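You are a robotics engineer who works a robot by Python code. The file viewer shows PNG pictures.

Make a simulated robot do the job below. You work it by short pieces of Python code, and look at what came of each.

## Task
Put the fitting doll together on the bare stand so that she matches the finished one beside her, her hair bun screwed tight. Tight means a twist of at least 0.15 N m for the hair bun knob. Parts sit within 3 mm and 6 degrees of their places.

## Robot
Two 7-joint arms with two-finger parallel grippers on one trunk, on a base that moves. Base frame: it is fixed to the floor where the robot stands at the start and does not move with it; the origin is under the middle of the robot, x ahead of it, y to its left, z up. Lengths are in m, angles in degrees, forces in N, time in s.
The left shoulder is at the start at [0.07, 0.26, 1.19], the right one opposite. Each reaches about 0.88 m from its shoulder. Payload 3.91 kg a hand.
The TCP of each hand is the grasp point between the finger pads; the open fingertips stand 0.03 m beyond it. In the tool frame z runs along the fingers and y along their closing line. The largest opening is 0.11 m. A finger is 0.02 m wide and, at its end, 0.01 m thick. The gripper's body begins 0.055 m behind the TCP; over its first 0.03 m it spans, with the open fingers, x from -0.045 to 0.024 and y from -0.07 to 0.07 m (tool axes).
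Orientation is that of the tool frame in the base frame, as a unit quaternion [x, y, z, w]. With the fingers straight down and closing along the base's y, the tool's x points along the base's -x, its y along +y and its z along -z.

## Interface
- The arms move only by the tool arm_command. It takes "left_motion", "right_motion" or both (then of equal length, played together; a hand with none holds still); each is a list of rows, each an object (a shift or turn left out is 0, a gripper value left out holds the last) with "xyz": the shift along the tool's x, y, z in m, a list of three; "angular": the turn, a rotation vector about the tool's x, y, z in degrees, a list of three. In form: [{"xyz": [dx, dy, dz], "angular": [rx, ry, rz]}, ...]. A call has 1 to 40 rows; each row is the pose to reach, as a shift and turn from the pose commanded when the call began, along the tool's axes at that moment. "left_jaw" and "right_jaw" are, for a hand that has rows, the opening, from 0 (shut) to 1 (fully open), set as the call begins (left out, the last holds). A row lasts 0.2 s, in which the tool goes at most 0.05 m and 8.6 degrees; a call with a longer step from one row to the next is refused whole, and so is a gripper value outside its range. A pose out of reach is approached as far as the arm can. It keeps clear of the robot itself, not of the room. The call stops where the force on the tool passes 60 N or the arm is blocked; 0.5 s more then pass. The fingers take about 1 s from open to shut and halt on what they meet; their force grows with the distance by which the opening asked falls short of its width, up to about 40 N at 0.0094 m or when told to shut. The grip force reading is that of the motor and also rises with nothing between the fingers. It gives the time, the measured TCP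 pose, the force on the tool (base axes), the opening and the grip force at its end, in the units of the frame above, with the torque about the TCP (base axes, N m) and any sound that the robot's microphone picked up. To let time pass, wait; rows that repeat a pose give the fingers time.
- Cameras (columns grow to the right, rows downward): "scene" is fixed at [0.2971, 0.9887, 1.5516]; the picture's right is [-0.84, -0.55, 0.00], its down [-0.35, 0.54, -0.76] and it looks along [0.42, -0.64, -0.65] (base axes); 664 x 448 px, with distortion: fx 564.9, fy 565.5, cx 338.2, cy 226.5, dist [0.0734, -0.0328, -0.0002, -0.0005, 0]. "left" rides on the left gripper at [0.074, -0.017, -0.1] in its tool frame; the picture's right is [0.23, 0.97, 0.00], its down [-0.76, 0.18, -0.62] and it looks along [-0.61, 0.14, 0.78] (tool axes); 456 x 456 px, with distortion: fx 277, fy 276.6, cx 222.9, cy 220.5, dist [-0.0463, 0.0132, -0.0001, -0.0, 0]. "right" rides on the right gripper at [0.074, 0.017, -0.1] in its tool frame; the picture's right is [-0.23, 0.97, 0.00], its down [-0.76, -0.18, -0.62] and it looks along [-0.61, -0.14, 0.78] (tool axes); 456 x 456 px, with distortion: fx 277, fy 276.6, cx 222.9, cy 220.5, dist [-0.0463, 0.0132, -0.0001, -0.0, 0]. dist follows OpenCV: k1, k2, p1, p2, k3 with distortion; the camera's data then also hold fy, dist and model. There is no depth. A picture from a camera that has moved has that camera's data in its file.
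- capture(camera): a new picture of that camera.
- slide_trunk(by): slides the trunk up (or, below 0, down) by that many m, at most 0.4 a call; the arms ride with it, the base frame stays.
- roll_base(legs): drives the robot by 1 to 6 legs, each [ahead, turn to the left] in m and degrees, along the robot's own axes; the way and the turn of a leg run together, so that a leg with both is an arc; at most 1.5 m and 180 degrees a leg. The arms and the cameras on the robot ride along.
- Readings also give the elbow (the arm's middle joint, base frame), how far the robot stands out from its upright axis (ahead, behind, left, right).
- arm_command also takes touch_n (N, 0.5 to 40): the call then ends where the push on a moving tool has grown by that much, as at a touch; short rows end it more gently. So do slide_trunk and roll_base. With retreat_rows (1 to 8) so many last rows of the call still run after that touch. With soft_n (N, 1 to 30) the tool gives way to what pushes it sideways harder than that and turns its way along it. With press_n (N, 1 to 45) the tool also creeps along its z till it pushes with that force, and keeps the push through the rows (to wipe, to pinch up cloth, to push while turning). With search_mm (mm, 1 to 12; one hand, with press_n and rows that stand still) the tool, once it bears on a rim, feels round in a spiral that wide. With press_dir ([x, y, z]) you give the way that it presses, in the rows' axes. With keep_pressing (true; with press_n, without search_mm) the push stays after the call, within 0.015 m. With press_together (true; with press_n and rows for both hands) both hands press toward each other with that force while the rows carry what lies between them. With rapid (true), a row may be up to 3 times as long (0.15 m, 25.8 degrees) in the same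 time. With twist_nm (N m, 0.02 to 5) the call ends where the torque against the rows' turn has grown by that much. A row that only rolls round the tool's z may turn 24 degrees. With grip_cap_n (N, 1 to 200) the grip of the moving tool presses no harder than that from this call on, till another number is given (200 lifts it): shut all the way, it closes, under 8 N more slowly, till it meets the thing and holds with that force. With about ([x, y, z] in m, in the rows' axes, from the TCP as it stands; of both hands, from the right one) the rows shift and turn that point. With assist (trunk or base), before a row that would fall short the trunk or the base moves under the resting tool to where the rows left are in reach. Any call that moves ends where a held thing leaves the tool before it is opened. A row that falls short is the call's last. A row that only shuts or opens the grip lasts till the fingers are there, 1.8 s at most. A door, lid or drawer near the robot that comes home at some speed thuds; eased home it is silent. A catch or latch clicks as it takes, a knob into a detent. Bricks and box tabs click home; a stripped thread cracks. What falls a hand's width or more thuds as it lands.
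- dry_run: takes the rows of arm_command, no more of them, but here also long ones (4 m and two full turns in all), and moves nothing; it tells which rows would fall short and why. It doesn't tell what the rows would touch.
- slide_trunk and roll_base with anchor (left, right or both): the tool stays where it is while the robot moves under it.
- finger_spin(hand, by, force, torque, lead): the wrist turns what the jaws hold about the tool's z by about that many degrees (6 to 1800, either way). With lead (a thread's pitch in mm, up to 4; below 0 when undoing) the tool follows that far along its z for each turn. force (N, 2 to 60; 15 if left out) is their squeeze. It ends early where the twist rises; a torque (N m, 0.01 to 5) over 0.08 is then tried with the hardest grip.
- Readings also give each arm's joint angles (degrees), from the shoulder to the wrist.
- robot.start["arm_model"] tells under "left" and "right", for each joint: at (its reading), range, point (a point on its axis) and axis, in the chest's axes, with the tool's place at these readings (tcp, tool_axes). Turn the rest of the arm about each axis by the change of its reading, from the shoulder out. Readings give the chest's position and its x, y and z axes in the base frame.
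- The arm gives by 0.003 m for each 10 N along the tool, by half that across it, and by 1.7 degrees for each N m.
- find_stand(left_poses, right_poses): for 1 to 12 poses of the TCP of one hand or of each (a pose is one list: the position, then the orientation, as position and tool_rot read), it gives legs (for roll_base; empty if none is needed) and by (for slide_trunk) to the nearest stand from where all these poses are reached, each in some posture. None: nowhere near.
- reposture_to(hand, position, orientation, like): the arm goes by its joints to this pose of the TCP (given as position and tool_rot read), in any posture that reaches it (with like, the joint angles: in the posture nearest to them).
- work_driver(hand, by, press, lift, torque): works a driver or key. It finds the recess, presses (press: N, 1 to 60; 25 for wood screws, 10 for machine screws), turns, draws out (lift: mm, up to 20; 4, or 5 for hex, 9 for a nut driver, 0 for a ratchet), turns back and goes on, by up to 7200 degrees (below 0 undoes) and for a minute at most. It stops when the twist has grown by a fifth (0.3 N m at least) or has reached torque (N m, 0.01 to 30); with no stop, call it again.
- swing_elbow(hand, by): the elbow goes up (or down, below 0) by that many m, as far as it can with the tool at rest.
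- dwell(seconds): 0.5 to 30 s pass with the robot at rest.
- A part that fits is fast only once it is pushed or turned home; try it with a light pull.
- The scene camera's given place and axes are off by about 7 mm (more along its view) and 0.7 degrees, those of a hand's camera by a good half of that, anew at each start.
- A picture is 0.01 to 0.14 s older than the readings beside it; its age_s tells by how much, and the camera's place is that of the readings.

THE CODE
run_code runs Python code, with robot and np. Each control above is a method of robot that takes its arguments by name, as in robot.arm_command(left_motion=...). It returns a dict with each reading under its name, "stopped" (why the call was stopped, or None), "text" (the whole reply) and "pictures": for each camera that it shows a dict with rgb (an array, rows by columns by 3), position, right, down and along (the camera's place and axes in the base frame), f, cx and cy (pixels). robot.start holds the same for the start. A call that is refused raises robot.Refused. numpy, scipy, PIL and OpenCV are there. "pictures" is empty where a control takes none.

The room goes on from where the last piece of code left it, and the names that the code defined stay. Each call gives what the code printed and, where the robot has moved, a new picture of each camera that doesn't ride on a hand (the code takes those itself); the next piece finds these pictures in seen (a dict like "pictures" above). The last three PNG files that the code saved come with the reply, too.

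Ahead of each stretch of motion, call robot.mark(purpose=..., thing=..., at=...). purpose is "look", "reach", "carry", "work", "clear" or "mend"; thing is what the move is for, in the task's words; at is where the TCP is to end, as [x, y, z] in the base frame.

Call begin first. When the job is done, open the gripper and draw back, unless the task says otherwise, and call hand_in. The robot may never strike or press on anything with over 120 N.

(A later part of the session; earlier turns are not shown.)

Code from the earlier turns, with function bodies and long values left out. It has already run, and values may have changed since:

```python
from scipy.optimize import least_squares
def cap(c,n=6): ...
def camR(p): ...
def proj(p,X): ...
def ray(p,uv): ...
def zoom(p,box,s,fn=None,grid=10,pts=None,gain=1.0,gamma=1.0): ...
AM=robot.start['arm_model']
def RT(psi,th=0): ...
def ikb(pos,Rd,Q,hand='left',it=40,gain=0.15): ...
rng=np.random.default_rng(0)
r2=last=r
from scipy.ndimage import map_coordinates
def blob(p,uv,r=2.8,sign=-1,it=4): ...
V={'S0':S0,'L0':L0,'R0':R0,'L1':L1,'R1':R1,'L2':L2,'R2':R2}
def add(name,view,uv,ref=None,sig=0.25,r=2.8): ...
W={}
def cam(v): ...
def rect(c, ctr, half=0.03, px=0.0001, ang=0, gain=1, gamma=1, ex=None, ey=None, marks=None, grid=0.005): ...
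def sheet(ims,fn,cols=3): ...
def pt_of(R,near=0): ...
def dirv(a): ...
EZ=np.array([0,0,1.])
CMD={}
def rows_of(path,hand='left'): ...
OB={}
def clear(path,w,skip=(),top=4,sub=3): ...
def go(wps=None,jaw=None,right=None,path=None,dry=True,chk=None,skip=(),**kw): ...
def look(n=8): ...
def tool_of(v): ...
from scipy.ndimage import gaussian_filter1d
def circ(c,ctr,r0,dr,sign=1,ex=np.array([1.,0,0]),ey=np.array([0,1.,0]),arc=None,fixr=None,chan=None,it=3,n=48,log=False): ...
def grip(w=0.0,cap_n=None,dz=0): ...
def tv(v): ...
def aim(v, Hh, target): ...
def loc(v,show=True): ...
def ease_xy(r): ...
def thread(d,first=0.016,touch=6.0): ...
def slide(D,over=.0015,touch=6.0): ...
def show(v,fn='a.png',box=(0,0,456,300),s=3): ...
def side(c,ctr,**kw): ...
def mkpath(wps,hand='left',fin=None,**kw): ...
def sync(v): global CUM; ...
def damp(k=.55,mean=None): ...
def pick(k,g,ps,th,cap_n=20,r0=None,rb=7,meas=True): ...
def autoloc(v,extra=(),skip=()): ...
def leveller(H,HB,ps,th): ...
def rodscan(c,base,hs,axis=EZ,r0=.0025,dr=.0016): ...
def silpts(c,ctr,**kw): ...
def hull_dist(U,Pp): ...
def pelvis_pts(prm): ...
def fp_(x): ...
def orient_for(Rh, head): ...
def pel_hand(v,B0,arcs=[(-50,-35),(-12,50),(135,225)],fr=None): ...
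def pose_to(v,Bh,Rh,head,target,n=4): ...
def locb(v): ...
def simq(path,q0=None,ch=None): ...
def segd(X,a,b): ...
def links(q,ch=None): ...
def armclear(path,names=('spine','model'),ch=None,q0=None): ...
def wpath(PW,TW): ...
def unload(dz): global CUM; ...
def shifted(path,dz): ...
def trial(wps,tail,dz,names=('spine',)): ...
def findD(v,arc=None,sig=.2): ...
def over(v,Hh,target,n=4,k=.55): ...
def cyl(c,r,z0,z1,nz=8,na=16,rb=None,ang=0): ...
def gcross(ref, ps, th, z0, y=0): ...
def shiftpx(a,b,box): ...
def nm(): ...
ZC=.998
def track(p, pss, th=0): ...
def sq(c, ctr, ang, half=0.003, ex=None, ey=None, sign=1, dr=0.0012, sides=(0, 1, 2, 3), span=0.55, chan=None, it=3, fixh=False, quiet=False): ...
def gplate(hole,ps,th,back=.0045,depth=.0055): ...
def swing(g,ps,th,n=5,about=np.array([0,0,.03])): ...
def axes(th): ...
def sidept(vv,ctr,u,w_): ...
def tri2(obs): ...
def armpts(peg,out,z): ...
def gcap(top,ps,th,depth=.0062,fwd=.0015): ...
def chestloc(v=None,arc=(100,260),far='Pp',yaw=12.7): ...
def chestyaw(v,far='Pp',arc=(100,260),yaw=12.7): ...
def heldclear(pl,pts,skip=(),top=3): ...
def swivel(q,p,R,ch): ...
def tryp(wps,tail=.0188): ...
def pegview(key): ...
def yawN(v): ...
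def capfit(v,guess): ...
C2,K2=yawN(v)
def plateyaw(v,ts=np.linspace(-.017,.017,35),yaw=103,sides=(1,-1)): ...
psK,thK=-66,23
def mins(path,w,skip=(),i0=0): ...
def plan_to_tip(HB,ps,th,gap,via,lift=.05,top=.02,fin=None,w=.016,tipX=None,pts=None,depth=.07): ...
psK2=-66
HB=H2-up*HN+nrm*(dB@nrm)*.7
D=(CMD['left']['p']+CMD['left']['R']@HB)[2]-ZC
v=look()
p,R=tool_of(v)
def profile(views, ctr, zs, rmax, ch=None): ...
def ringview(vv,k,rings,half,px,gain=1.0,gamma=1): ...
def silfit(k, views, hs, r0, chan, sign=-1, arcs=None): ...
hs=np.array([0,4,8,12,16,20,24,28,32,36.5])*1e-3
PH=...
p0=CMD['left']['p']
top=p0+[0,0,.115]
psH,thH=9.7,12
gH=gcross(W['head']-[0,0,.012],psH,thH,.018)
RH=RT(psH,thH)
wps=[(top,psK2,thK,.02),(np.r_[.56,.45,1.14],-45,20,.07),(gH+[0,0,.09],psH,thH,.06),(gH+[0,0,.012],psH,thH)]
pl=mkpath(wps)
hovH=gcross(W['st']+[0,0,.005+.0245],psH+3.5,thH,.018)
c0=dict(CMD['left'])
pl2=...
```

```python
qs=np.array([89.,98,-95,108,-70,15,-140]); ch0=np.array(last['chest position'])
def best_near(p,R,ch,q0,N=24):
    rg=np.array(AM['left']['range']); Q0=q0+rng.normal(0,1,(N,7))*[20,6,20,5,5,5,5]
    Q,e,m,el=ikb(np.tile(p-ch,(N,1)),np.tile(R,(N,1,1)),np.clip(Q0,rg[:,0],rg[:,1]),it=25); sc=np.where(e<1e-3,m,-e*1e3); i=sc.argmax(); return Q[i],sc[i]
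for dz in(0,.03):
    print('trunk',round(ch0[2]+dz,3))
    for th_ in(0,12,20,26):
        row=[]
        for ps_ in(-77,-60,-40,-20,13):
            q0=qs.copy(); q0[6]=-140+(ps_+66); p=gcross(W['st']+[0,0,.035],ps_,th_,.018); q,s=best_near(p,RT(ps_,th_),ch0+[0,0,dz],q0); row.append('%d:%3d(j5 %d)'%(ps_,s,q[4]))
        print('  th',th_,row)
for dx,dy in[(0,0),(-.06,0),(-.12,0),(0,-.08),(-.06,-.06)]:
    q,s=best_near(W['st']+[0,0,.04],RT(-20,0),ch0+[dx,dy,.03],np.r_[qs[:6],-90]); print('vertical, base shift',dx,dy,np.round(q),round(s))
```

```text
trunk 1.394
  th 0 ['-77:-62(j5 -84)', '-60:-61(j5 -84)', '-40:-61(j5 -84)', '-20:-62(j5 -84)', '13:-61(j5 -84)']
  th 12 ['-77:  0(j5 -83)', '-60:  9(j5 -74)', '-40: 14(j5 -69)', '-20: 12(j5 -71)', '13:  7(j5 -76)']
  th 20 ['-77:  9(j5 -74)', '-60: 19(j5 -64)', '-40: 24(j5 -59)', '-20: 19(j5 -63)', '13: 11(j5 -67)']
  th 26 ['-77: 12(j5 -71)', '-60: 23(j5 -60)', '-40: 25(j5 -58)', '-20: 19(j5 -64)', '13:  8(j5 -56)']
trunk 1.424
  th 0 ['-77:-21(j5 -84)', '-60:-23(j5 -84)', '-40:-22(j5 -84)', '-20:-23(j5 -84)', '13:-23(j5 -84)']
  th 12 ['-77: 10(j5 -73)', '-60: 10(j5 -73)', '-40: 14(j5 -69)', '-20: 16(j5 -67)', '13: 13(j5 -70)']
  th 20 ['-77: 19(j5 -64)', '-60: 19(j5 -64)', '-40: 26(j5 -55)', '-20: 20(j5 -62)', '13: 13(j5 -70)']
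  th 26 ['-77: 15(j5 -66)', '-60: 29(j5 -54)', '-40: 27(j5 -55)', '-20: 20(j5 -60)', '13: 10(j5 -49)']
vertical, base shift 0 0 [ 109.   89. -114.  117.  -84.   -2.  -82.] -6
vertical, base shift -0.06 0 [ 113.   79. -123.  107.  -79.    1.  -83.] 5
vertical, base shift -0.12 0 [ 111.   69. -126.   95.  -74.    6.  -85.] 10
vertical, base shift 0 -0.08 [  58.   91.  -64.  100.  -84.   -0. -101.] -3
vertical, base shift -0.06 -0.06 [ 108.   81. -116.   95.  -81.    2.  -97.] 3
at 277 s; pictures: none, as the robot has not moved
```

```python
def trialHead(psH,thH,z0=.021):
    gH=gcross(W['head']-[0,0,.012],psH,thH,z0); RH=RT(psH,thH)
    wps=[(top,psK2,thK,.02),(np.r_[.56,.45,1.14],-55,22,.07),(gH+[0,0,.09],psH,thH,.06),(gH+[0,0,.012],psH,thH)]; pl=mkpath(wps)
    hovH=gcross(W['st']+[0,0,.005+.0245],psH+3.5,thH,z0); c0=dict(CMD['left']); CMD['left']=dict(p=gH,R=RH,psi=psH)
    pl2=mkpath([(gH+[0,0,.06],psH,thH,.04),(np.r_[.56,.42,hovH[2]+.018],psH+2,thH,.1),(hovH+[0,0,.018],psH+3.5,thH,.015),(hovH,psH+3.5,thH)]); CMD['left']=c0
    print(psH,thH); armclear(pl+[(gH,RH,psH)],names=('spine','armN')); S=armclear(pl+[(gH,RH,psH)]+pl2); clear([(gH,RH,psH)],.066); print('   ',robot.dry_run(left_motion=rows_of(pl+[(gH,RH,psH)]+pl2+[(hovH-[0,0,.08],pl2[-1][1],0)]))['text'][:120]); return gH,pl
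for a in[(-33,16),(-33,20),(-33,24)]: trialHead(*a)
```

```text
-33 16
arm clear {'spine': (46, 'fl', 0), 'armN': (106, 'fore', 17)} end q [  49.   44. -105.  108.  -33.  -44.  -82.] min margin 8 err 0.0 elbow [0.5 0.5 1.2]
arm clear {'spine': (46, 'fl', 0), 'model': (299, 'fl', 0)} end q [ 91. 101. -89. 121. -76.   4. -99.] min margin 2 err 0.0 elbow [0.24 0.64 1.39]
clear: [('head', np.float64(6.7), 'tip', 0), ('pegs', np.float64(26.5), 'tip', 0), ('pegA', np.float64(27.9), 'tip', 0), ('bun', np.float64(49.9), 'tip', 0)]
    every row is in reach
-33 20
arm clear {'spine': (46, 'fl', 0), 'armN': (97, 'fore', 17)} end q [  46.   46. -104.  109.  -23.  -45.  -91.] min margin 8 err 0.0 elbow [0.48 0.51 1.19]
arm clear {'spine': (46, 'fl', 0), 'model': (299, 'fl', 0)} end q [  87.  104.  -87.  122.  -70.    5. -101.] min margin 1 err 0.0 elbow [0.22 0.64 1.4 ]
clear: [('head', np.float64(6.7), 'tip', 0), ('pegs', np.float64(26.3), 'tip', 0), ('pegA', np.float64(27.8), 'tip', 0), ('bun', np.float64(49.5), 'tip', 0)]
    every row is in reach
-33 24
arm clear {'spine': (46, 'fl', 0), 'armN': (90, 'fore', 17)} end q [  43.   48. -104.  109.  -13.  -45.  -99.] min margin 8 err 0.0 elbow [0.47 0.52 1.19]
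arm clear {'spine': (46, 'fl', 0), 'model': (299, 'fl', 0)} end q [  83.  107.  -87.  122.  -63.    6. -104.] min margin 1 err 0.0 elbow [0.2  0.63 1.41]
clear: [('head', np.float64(6.7), 'tip', 0), ('pegs', np.float64(26.3), 'tip', 0), ('pegA', np.float64(27.8), 'tip', 0), ('bun', np.float64(49.2), 'tip', 0)]
    every row is in reach
at 277 s; pictures: scene
```

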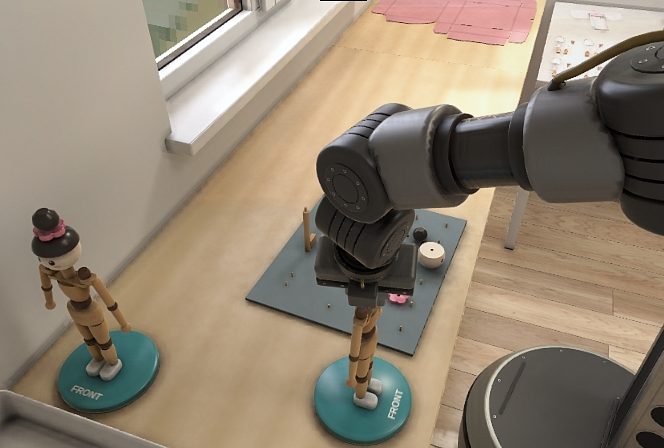

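```python
psH,thH=-33,20; gH,pl=trialHead(psH,thH); print(mins(pl,.045),mins(pl,.066))
robot.mark(purpose='reach',thing='head',at=gH.tolist()); r=go(path=pl,jaw=.066,dry=False)
v=look(); autoloc(v); show(v,nm())
V['S95']=cap('scene',8); zoom(V['S95'],(320,240,420,420),6,nm())
```

```text
-33 20
arm clear {'spine': (46, 'fl', 0), 'armN': (97, 'fore', 17)} end q [  46.   46. -104.  109.  -23.  -45.  -91.] min margin 8 err 0.0 elbow [0.48 0.51 1.19]
arm clear {'spine': (46, 'fl', 0), 'model': (299, 'fl', 0)} end q [  87.  104.  -87.  122.  -70.    5. -101.] min margin 1 err 0.0 elbow [0.22 0.64 1.4 ]
clear: [('head', np.float64(6.7), 'tip', 0), ('pegs', np.float64(26.3), 'tip', 0), ('pegA', np.float64(27.8), 'tip', 0), ('bun', np.float64(49.5), 'tip', 0)]
    every row is in reach
{'head': (-3.8, 16), 'neckD': (16.3, 1), 'spine': (18.5, 3), 'capP': (22.5, 1), 'capN': (23.4, 1), 'chestD': (28.2, 1)} {'head': (6.7, 15), 'spine': (22.0, 1), 'neckD': (26.0, 1), 'capN': (29.4, 1), 'capP': (29.7, 1), 'pegs': (31.7, 16)}
t 280.3 stopped None | L [0.5758, 0.2292, 0.8442] [0.944, -0.281, 0.167, 0.051] F [0.3, 0.3, 0.2] T [0.0, 0.0, -0.03] w 0.0656 gf 0.3 q [50.2, 45.9, -108.1, 111.5, -24.3, -45.9, -86.9] chest [0.2136, -0.0001, 1.3925]
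  >> ["left joints allow a turn about the tool's z of: [100.0, -330.0]"]
   read-cmd mm [-0.9 -3.4 -0. ] deg [-0.17 -0.01 -0.18] rows 17
loc L95 [-0.66 -0.35  0.13 -0.    0.01  0.  ] {'head': [0.0, 0.0]}
sync L95 [-1.07 -0.2   0.4 ] cum [0.4 1.3 1.4] [-33.11  20.13]
at 280 s; pictures: scene, p058.png, p059.png
```

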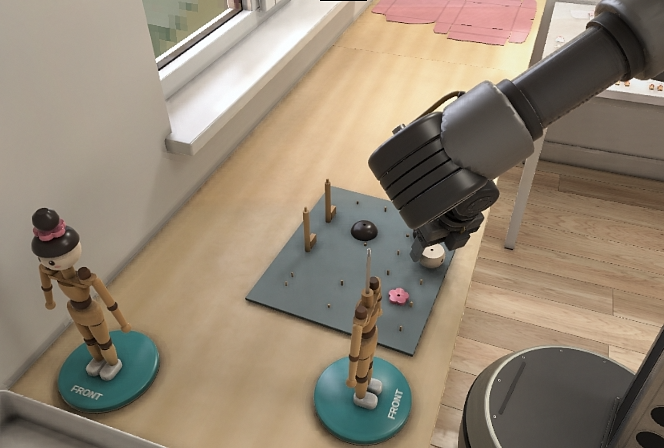

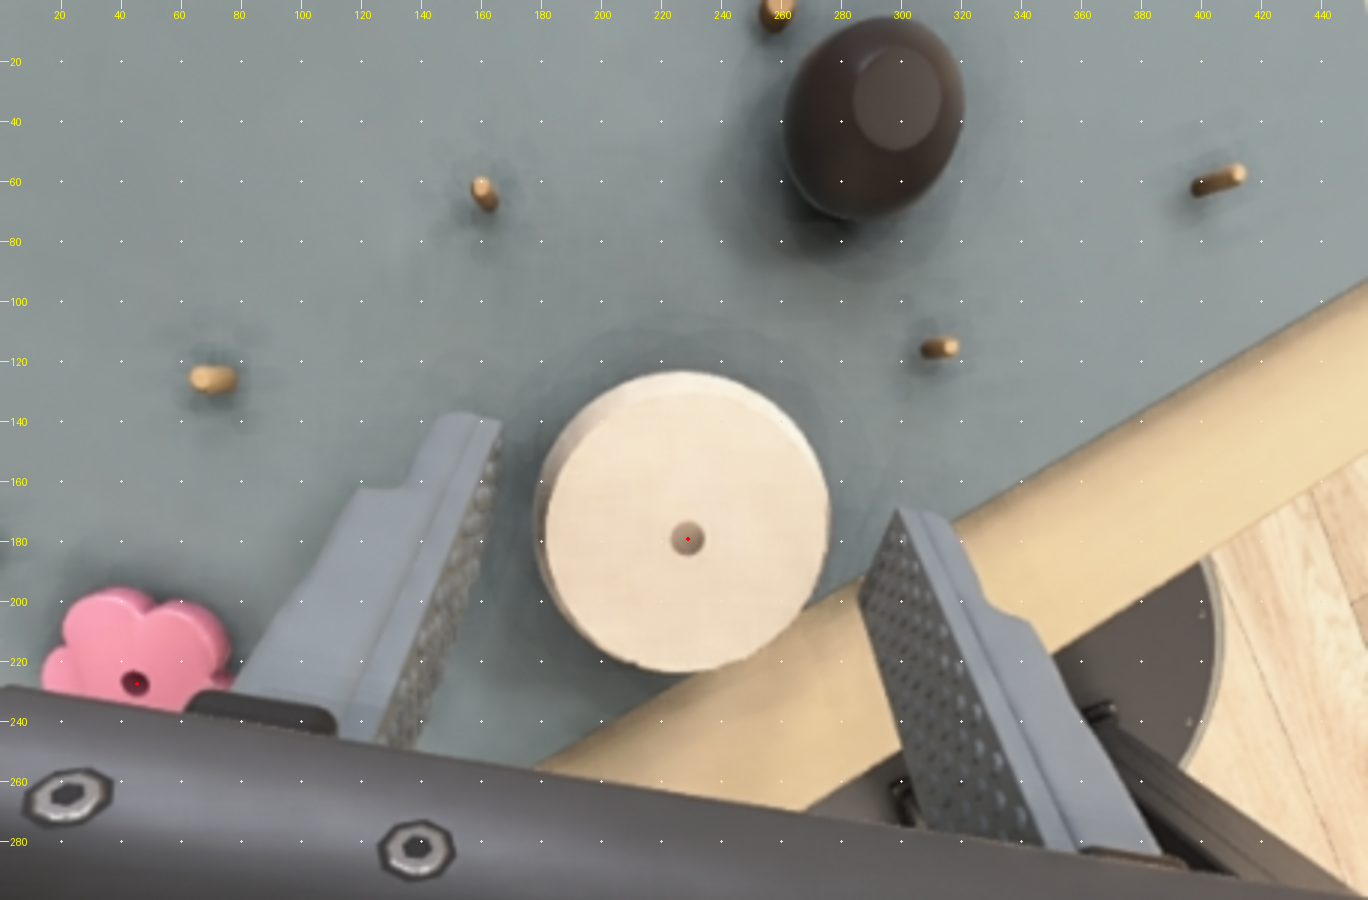

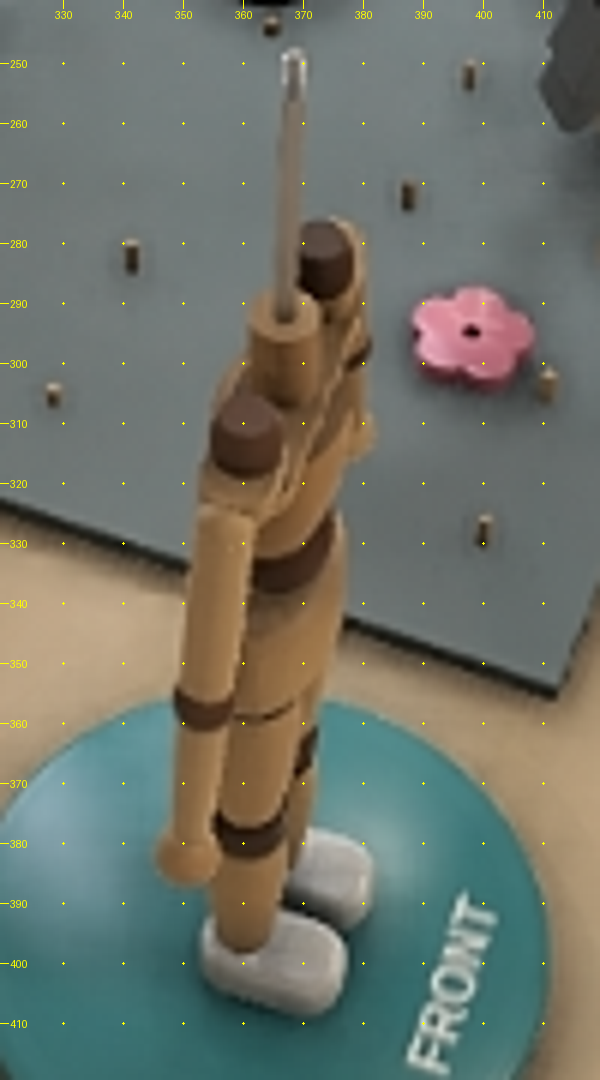

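```python
def headfit(c,T,exx,eyy,upp,arcs=((0,360),),r0=.026,chan=(1,1,1)):
    T,r_,e=circ(c,T,.00285,.001,ex=exx,ey=eyy)
    S=T-upp*.012; d=S-c['position']; L=np.linalg.norm(d); d/=L; e1=exx-d*(exx@d); e1/=np.linalg.norm(e1); e2=np.cross(d,e1)*np.sign(np.cross(d,e1)@eyy)
    S2,r2,e2_=circ(c,S,r0*1.016,.002,sign=-1,ex=e1,ey=e2,arc=list(arcs),chan=list(chan),n=120)
    dd=(S2-c['position']); S3=c['position']+dd*((S-c['position'])@upp)/(dd@upp); o=S3-S
    print('hole r %.2f e %.2f; ball r %.2f e %.2f; centre offset ahead %.2f left %.2f'%(r_*1e3,e,r2/np.sqrt(1+(r2/L)**2)*1e3,e2_,o@exx*1e3,o@eyy*1e3)); return T,o
c=cam(v); v95=v; ARC=((-25,60),(110,200))
T0,o0=headfit(c,W['head'],dirv(psH),dirv(psH+90),EZ,arcs=ARC)
v,H,ex,ey,up=pick('head',gH,psH,thH,cap_n=20,r0=.00285,rb=8); vH=v
H,o=headfit(tv(v),H,ex,ey,up,arcs=ARC)
sheet([rect(tv(v),H,half=.036,px=.0001,ex=-ey,ey=ex,grid=.005)],nm())
```

```text
hole r 2.79 e 0.00; ball r 25.97 e 0.04; centre offset ahead 0.07 left 0.01
t 281.2 stopped None | L [0.5773, 0.232, 0.8325] [0.944, -0.281, 0.167, 0.051] F [-0.2, -0.3, -0.7] T [-0.03, 0.03, 0.01] w 0.0656 gf 0.1 q [49.0, 45.3, -108.4, 109.2, -22.0, -44.9, -89.0] chest [0.2136, -0.0, 1.3925]
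  >> ["left joints allow a turn about the tool's z of: [100.0, -350.0]"]
   read-cmd mm [ 1.  -0.8 -0.3] deg [-0.17 -0.01 -0.18] rows 3
t 282.7 stopped None | L [0.5772, 0.2316, 0.8325] [0.944, -0.28, 0.167, 0.051] F [0.0, -0.2, 0.5] T [0.0, 0.01, 0.0] w 0.0491 gf 19.5 q [48.9, 45.3, -108.3, 109.2, -22.0, -45.0, -88.9] chest [0.2135, 0.0001, 1.3925]
  >> ["left joints allow a turn about the tool's z of: [100.0, -350.0]"]
   read-cmd mm [ 0.9 -1.2 -0.3] deg [-0.19 -0.01 -0.07] rows 1
guess cmd [4.1042 0.     9.7237] pic [ 4.1331 -0.3104  9.7691] 0
in hand [4.49 0.12 9.88] r 2.81 e 0.00 px [233.2653 185.5068]
hole r 2.81 e 0.00; ball r 26.03 e 0.04; centre offset ahead 0.03 left 0.00
at 283 s; pictures: scene, p060.png
```

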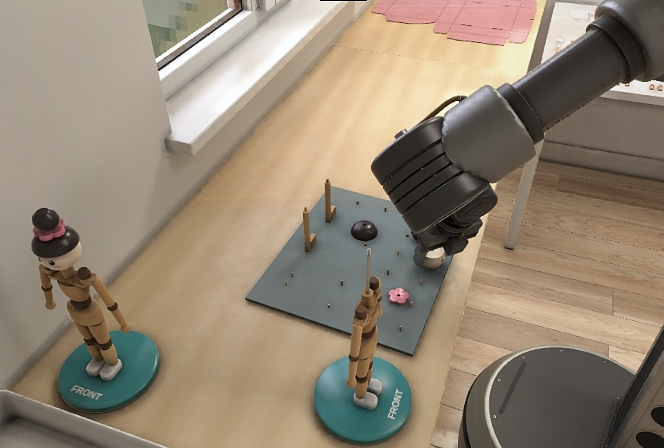

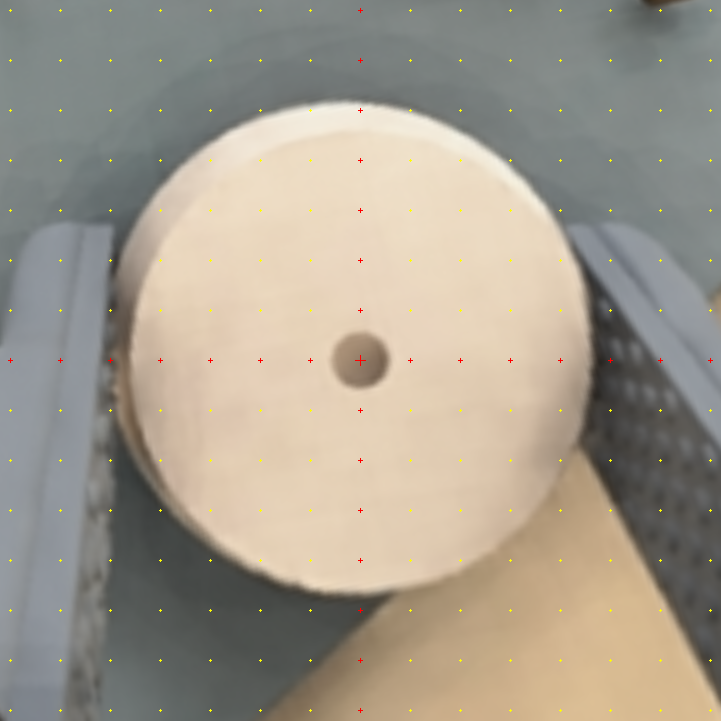

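```python
HH=.0365; HB=H-up*HH; psH2=psH+3.5
pl,ok=plan_to_tip(HB,psH2,thH,.005,[(.42,(0,0),.016,.5,.1)],lift=.06,top=.016,w=.05,depth=.076)
if ok:
    robot.mark(purpose='carry',thing='head',at=(pl[-1][0]-[0,0,.081]).tolist()); r=go(path=pl,dry=False)
    v=look(); findD(v); c=cam(v)
    zoom(V[v],(100,0,400,260),4,nm(),grid=20,pts=proj(c,[W['flower'],W['c1'],W['c3'],K2,W['st']]))
    H2,o=headfit(tv(v),H,ex,ey,up,arcs=ARC,chan=(0,0,1)); print(H2*1e3); print('aim',aim(v,HB,W['st'])*1e3)
    V['S97']=cap('scene',8); zoom(V['S97'],(325,190,415,300),8,nm())
```

```text
16 {'spine': (29.5, 15), 'pegs': (40.5, 1), 'pegA': (43.2, 1), 'bun': (50.8, 1), 'flower': (67.7, 1), 'neckD': (95.9, 15)}
arm clear {'spine': (56, 'fore', 0), 'model': (334, 'fl', 18)} end q [  88.  102. -107.  117.  -54.   -2. -107.] min margin 0 err 23.1 elbow [0.23 0.64 1.39]
tail {'capP': (17.7, 3), 'spine': (22.0, 1), 'chestD': (22.0, 3), 'neckD': (22.5, 3), 'capN': (22.8, 3), 'armP': (28.0, 3)}
left hand would fall short: row 8, 9, 10 (row 8: joint 3, 4 at its end (1 is at the shoulder); short by 0.034 m and 0.0 degrees; another posture of the arm reaches the last pose; with assist the robot looks for a place from which the rows are in reach)
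[[23, -177, -2], [18, -137, 16], [12, -95, 22], [6, -51, 22], [2, -19, 22], [0, -1, 16], [-1, 0, 8], [-1, 0, 6]]
at 283 s; pictures: scene
```

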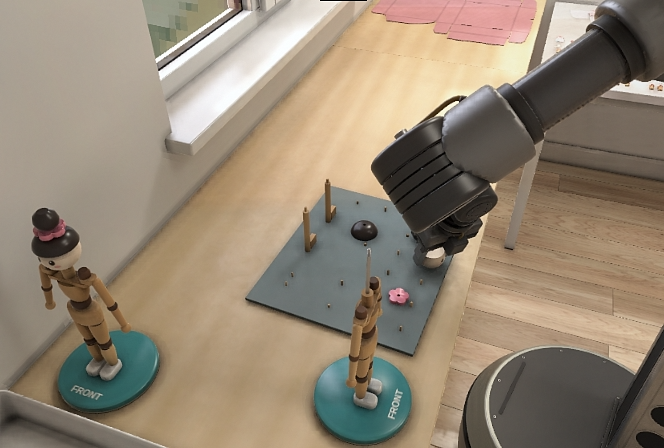

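```python
pl,ok=plan_to_tip(HB,psH2,thH,.005,[(.62,(.03,0),.016,.6,.1)],lift=.06,top=.016,w=.05,depth=.076)
if ok:
    robot.mark(purpose='carry',thing='head',at=(pl[-1][0]-[0,0,.081]).tolist()); r=go(path=pl,dry=False)
    v=look(); findD(v); c=cam(v)
    zoom(V[v],(100,0,400,260),4,nm(),grid=20,pts=proj(c,[W['flower'],W['c1'],W['c3'],K2,W['st']]))
    H2,o=headfit(tv(v),H,ex,ey,up,arcs=ARC,chan=(0,0,1)); print(H2*1e3); print('aim',aim(v,HB,W['st'])*1e3)
    V['S97']=cap('scene',8); zoom(V['S97'],(325,190,415,300),8,nm())
```

```text
15 {'spine': (29.5, 14), 'pegs': (41.1, 1), 'pegA': (44.1, 1), 'bun': (51.2, 1), 'flower': (67.9, 1), 'neckD': (95.9, 14)}
arm clear {'spine': (56, 'fore', 0), 'model': (334, 'fl', 17)} end q [  84.  102. -103.  117.  -53.   -2. -107.] min margin 5 err 0.0 elbow [0.23 0.64 1.39]
tail {'capP': (17.7, 3), 'spine': (22.0, 1), 'chestD': (22.0, 3), 'neckD': (22.5, 3), 'capN': (22.8, 3), 'armP': (28.0, 3)}
every row is in reach
[[45, -166, -38], [41, -133, -6], [33, -94, 16], [19, -51, 22], [7, -19, 22], [0, -2, 17], [-1, 0, 8], [-1, 0, 6]]
t 286.2 stopped None | L [0.5345, 0.5549, 1.144] [0.953, -0.25, 0.168, 0.043] F [0.4, 0.3, 0.2] T [0.01, 0.02, 0.01] w 0.0491 gf 19.3 q [87.6, 103.9, -87.8, 121.9, -69.9, 4.2, -100.6] chest [0.2129, 0.0012, 1.393]
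  >> ["left joints allow a turn about the tool's z of: [70.0, -270.0]"]
   read-cmd mm [ 1.6 -1.3 -1.8] deg [ 0.12 -0.03  0.12] rows 15
disc L97 23 [ 0.78 -0.02  0.  ] r 74.62 e 0.09
hole r 2.79 e 0.00; ball r 26.10 e 0.04; centre offset ahead -0.07 left 0.02
[4.5139 0.0982 9.8903]
aim [-1.3227 -0.8837 -3.5013]
at 286 s; pictures: scene, p061.png, p062.png
```

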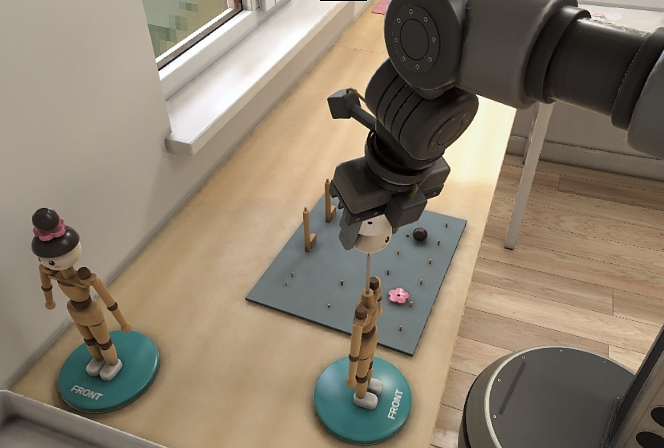

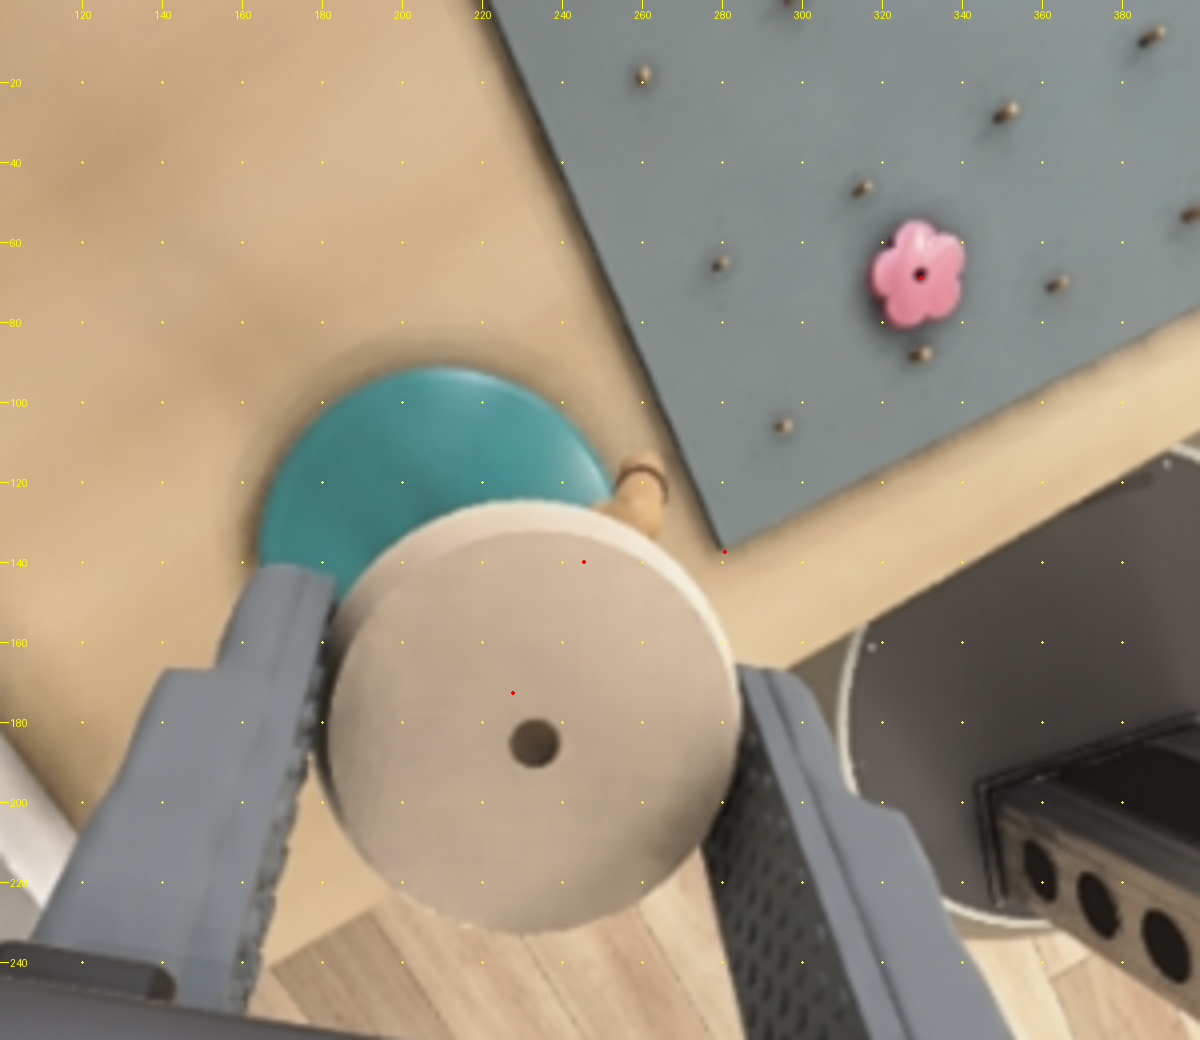

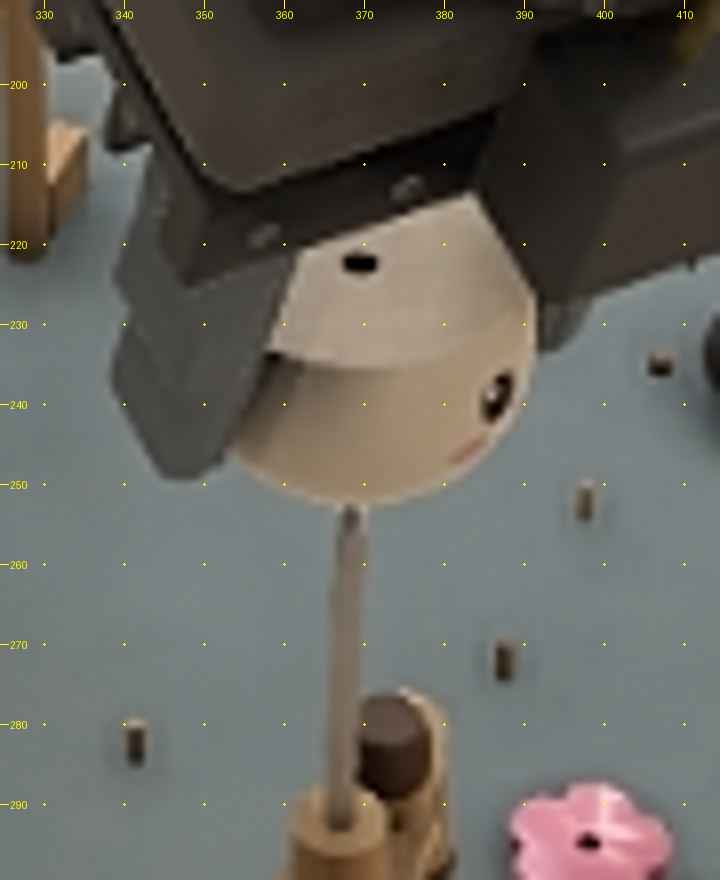

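```python
add('flower',v,proj(cam(v),W['flower'])+[0,-.8],ref=-1,sig=.25,r=3); add('c1',v,(280.3,136.3),sig=.6); loc(v); sync(v); H=H2; HB=H-up*HH
p,R=tool_of(v); cs=cam('S97')
def scene_lat(sv,X,uv):  # how far the pixel's ray passes from X, along the level line across the view (mm)
    c=cam(sv); d=ray(c,np.array(uv,float)); e=np.cross(d,EZ); e/=np.linalg.norm(e); d=d/np.linalg.norm(d); Q=c['position']+d*((X-c['position'])@d); return (Q-X)@e*1e3,(Q-X)@np.cross(e,d)*1e3,e
uvh=blob(V['S97'],(369.6,222.3),4,-1,it=10); print(uvh,'hole by scene minus by hand',scene_lat('S97',p+R@H,uvh))
rs=rodscan(cam('S97'),np.r_[W['st'][:2],0],np.arange(1.03,1.08,.008)); print('rod by scene',[round(o[1]*1e3,2) for o in rs])
print('aim',aim(v,HB,W['st'])*1e3,'damp',damp()*1e3)
```

```text
loc L97 [-0.81 -0.06  0.09 -0.    0.03 -0.01] {'flower': [0.1, 0.1], 'c1': [0.2, 0.6], 'disc': [-0.1, -0.1]}
sync L97 [ 1.04  0.33 -1.95] cum [ 1.4  1.6 -0.6] [-29.3   20.08]
[369.5457 222.4669] hole by scene minus by hand (np.float64(0.5716897642373258), np.float64(0.6568292694209077), array([-0.874, -0.486,  0.   ]))
rod by scene [np.float64(0.38), np.float64(0.2), np.float64(0.3), np.float64(0.13), np.float64(0.06), np.float64(-0.36), np.float64(0.39)]
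aim [-0.4747 -0.8303 -3.603 ] damp [0.1742 0.4066 0.    ]
at 286 s; pictures: none, as the robot has not moved
```

```python
d=aim(v,HB,W['st'])-.00022*np.array([-.874,-.486,0])
r,dz=thread(d+damp(),first=.016,touch=6)
```

```text
t 288.2 stopped None | L [0.5342, 0.5554, 1.1246] [0.952, -0.25, 0.169, 0.044] F [0.0, -1.9, 0.2] T [-0.09, 0.01, -0.01] w 0.0491 gf 19.8 q [85.9, 103.8, -91.1, 121.0, -65.5, 2.5, -102.1] chest [0.2137, -0.0003, 1.3926]
  >> ["left joints allow a turn about the tool's z of: [70.0, -270.0]"]
   read-cmd mm [ 0.4 -0.9  0.4] deg [-0.02 -0.13  0.08] rows 8
at 288 s; pictures: scene
```

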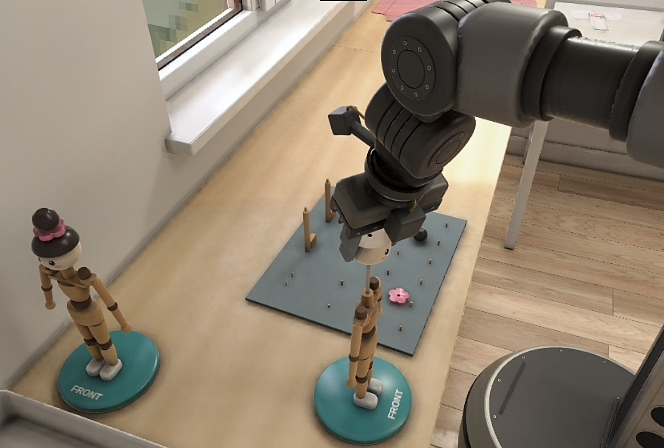

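```python
D=(CMD['left']['p']+CMD['left']['R']@HB)[2]-(ZC+.022); print('to go',D)
r=slide(D-.0008,over=.0002,touch=9)
v=look(); findD(v); loc(v); p,R=tool_of(v); print('head top z',(p+R@H)[2],'psi',pt_of(R,-30))
t=tv(v); zoom(V[v],(100,20,400,280),3,nm(),grid=20)
V['S98']=cap('scene',8); zoom(V['S98'],(320,240,420,420),6,nm())
```

```text
to go 0.05996201984034477
t 291.5 stopped None | L [0.5333, 0.5542, 1.0656] [0.953, -0.249, 0.169, 0.043] F [1.2, 1.3, 0.8] T [0.02, -0.05, -0.02] w 0.0491 gf 19.5 q [80.7, 101.6, -101.0, 118.0, -51.8, -2.5, -106.1] chest [0.214, 0.0002, 1.3926]
  >> ["left joints allow a turn about the tool's z of: [60.0, -280.0]"]
   read-cmd mm [-0.5 -1.7  0.8] deg [ 0.07 -0.13  0.24] rows 15
disc L98 25 [-0.82 -0.24  0.  ] r 74.92 e 0.08
loc L98 [ 0.47  0.13 -0.03  0.   -0.01 -0.  ] {'disc': [-0.1, -0.2]}
head top z 1.0588171484499707 psi (np.float64(-29.257598311978114), np.float64(20.158298136925566))
at 292 s; pictures: scene, p063.png, p064.png
```

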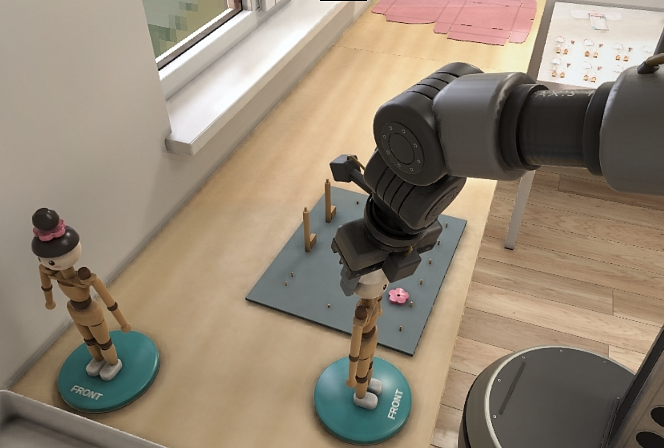

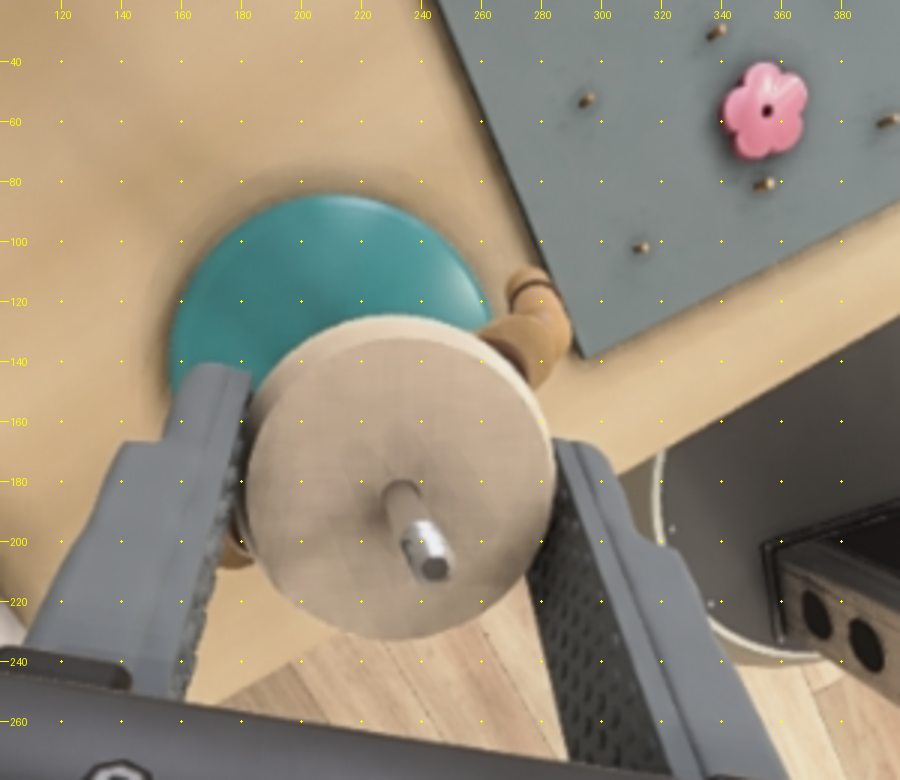

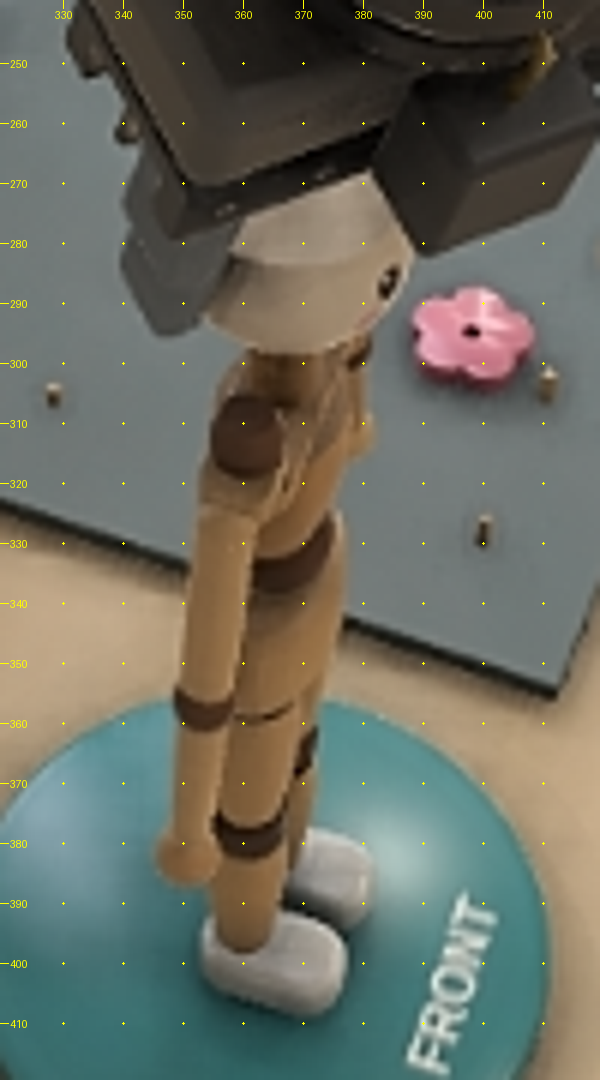

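```python
def tipabove(v,Hh,uv):
    t=tv(v); d_=ray(t,np.array(uv,float)); s_=np.linalg.lstsq(np.c_[up,-d_],t['position']-Hh,rcond=None)[0]; return s_[0]
sync(v); c_=CMD['left']; e_=ease_xy(last); r=go(path=[(c_['p']+[e_[0],e_[1],-.0013],c_['R'],c_['psi'])],dry=False)
robot.mark(purpose='clear',thing='head',at=(CMD['left']['p']+[0,0,.08]).tolist()); r=grip(.066)
v=look(); findD(v); loc(v); vHd=v
V['S99']=cap('scene',8); zoom(V['S99'],(335,255,405,325),12,nm())
L=[]
for vv in V:
    c=cam(vv); X=W['hair']-[0,0,.01]; uv=proj(c,X); dd=(camR(c)@(X-c['position'])); d=c['position']-X
    if vv[0] in 'LR' and dd[2]>0 and 8<uv[0]<447 and 8<uv[1]<235: L.append((vv,round(float(np.linalg.norm(dd)),2),round(np.degrees(np.arctan2(d[1],d[0]))),round(np.degrees(np.arcsin(d[2]/np.linalg.norm(d))))))
print(L)
L.sort(key=lambda l:l[3]+l[1]*60)
sheet([side(cam(vv),W['hair']-[0,0,.01],half=.04,px=.00017,gain=1.6,gamma=.8) for vv in [l[0] for l in L[:7]]+['S88']],nm(),cols=4); print(L[:7])
```

```text
sync L98 [-0.57 -0.27  1.7 ] cum [0.9 1.4 1.1] [-29.26  20.16]
t 292.2 stopped None | L [0.5354, 0.5528, 1.0642] [0.953, -0.249, 0.169, 0.043] F [0.3, 0.8, -0.2] T [-0.01, 0.0, 0.02] w 0.0491 gf 19.3 q [80.5, 101.3, -101.2, 117.8, -51.4, -2.6, -106.1] chest [0.2136, 0.0002, 1.3926]
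  >> ["left joints allow a turn about the tool's z of: [60.0, -280.0]"]
   read-cmd mm [ 1.9 -3.1 -1. ] deg [ 0.07 -0.13  0.24] rows 1
t 292.7 stopped None | L [0.5356, 0.5531, 1.064] [0.952, -0.252, 0.168, 0.044] F [-0.3, -0.1, 0.4] T [0.01, 0.0, 0.01] w 0.0662 gf 0.0 q [80.5, 101.3, -101.2, 117.6, -51.4, -2.3, -106.5] chest [0.2137, 0.0001, 1.3925]
  >> ["left joints allow a turn about the tool's z of: [60.0, -280.0]"]
   read-cmd mm [ 2.1 -2.8 -1.2] deg [ 0.04 -0.03 -0.14] rows 1
disc L99 24 [-0.47 -0.21  0.  ] r 74.88 e 0.05
loc L99 [ 0.27  0.12 -0.02  0.   -0.01 -0.  ] {'disc': [-0.1, -0.1]}
[('L0', 0.6, 152, 43), ('R0', 0.55, -153, 42), ('L1', 0.49, 130, 57), ('R1', 0.43, -129, 58), ('L2', 0.59, 131, 63), ('R2', 0.53, -129, 64), ('L3', 0.34, 124, 76), ('L4', 0.2, 137, 63), ('L5', 0.17, 139, 58), ('L6', 0.16, 138, 57), ('L7', 0.16, 137, 57), ('L13', 0.2, 73, 58), ('L14', 0.17, 71, 53), ('L15', 0.17, 71, 53), ('L50', 0.19, -26, 61), ('L61', 0.29, 78, 54), ('L76', 0.25, 26, 74), ('L77', 0.24, 25, 74)]
[('L14', 0.17, 71, 53), ('L15', 0.17, 71, 53), ('L6', 0.16, 138, 57), ('L7', 0.16, 137, 57), ('L5', 0.17, 139, 58), ('L13', 0.2, 73, 58), ('L61', 0.29, 78, 54)]
at 293 s; pictures: scene, p065.png, p066.png
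```

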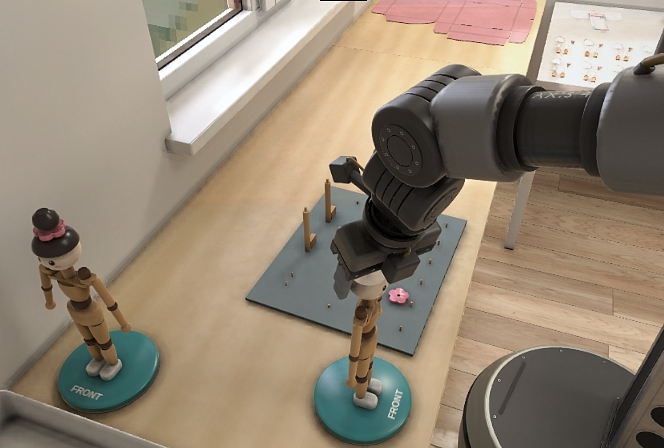

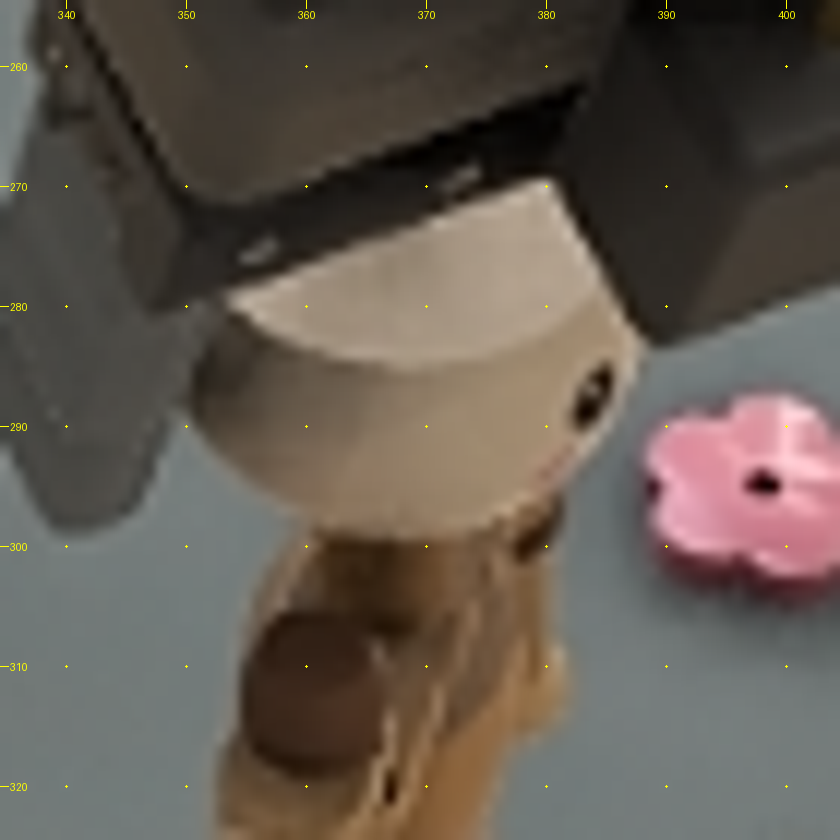

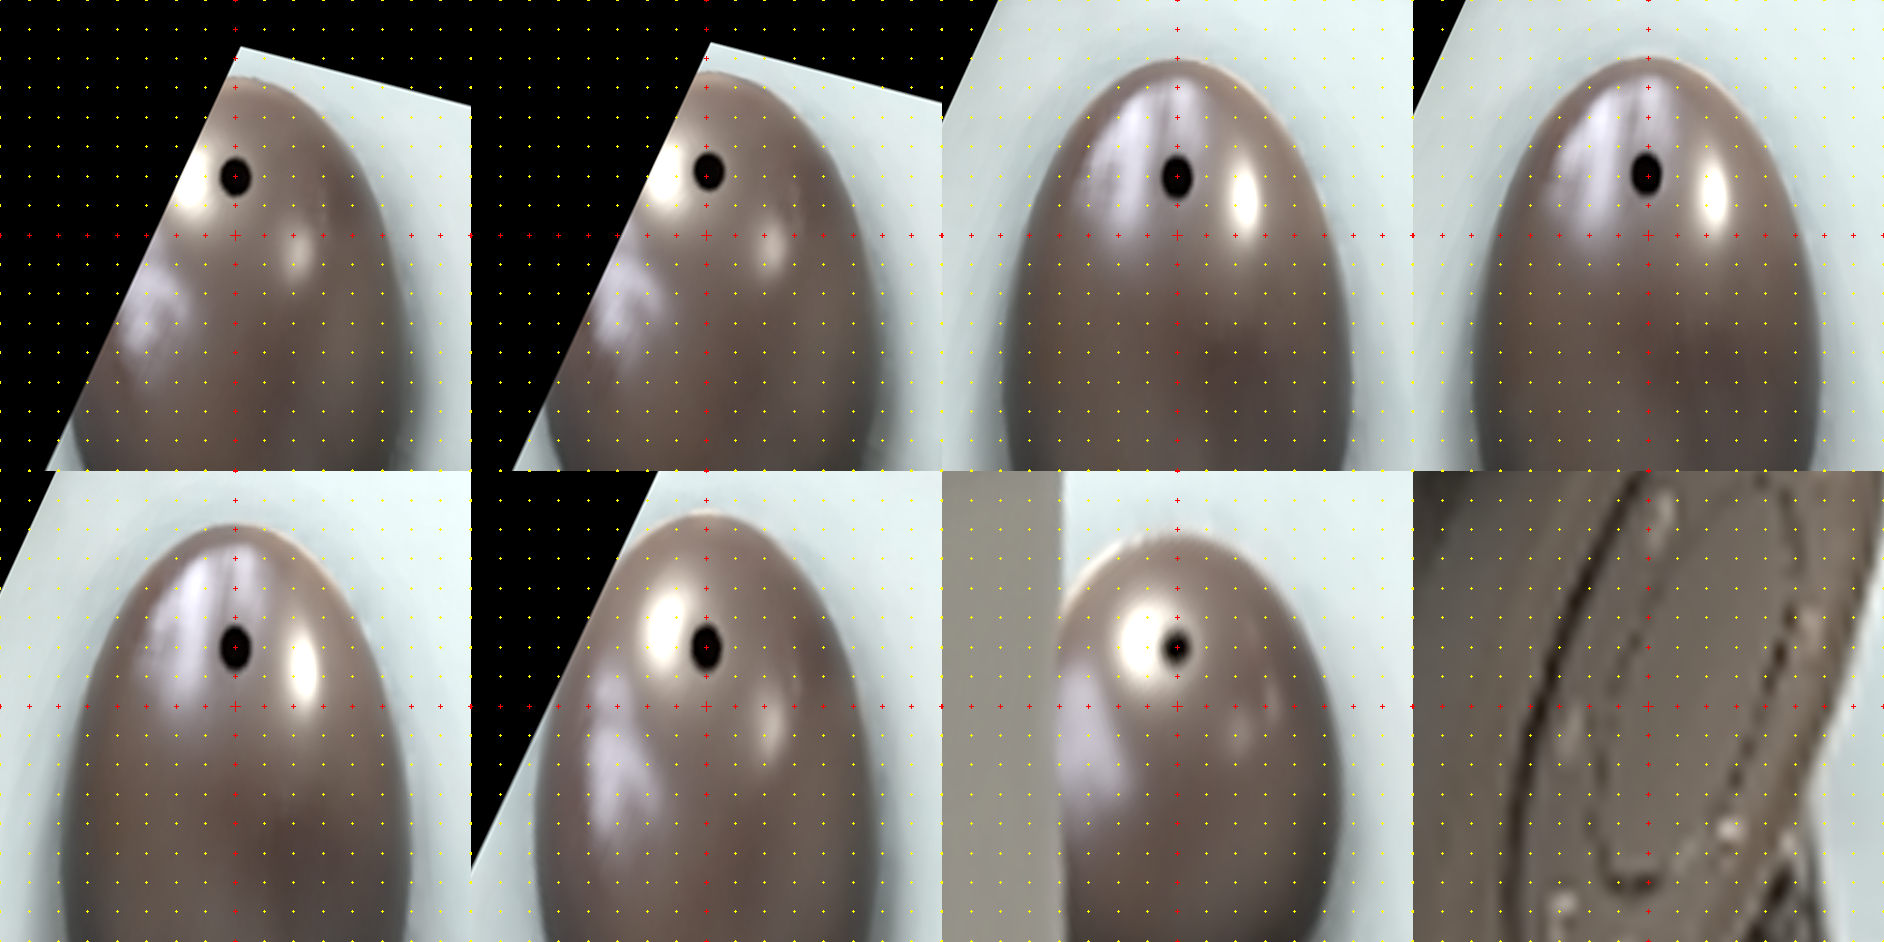

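```python
hs=np.array([0.3,2,5,8,11,14,17,20.2])*1e-3
PR=silfit('hair',['L5','L6','L4','L76','L77','S95','S82','L50'],hs,np.array([5,12,18,22,24.5,26.2,27.2,27.5])*1e-3,[-1,.3,1.2],sign=1)
sheet([ringview(vv,'hair',PR,.04,0,gain=1.5,gamma=.8) for vv in('L6','S95','L76')],nm())
zoom(V['S95'],(25,200,90,285),14,nm(),gain=1.6,gamma=.8)
```

```text
hair [(0, np.float64(5.0)), (2, np.float64(12.0)), (5, np.float64(18.0)), (8, np.float64(23.5)), (11, np.float64(25.6)), (14, np.float64(26.9)), (17, np.float64(28.0)), (20, np.float64(27.7))] e 0.14
at 293 s; pictures: p067.png, p068.png
```

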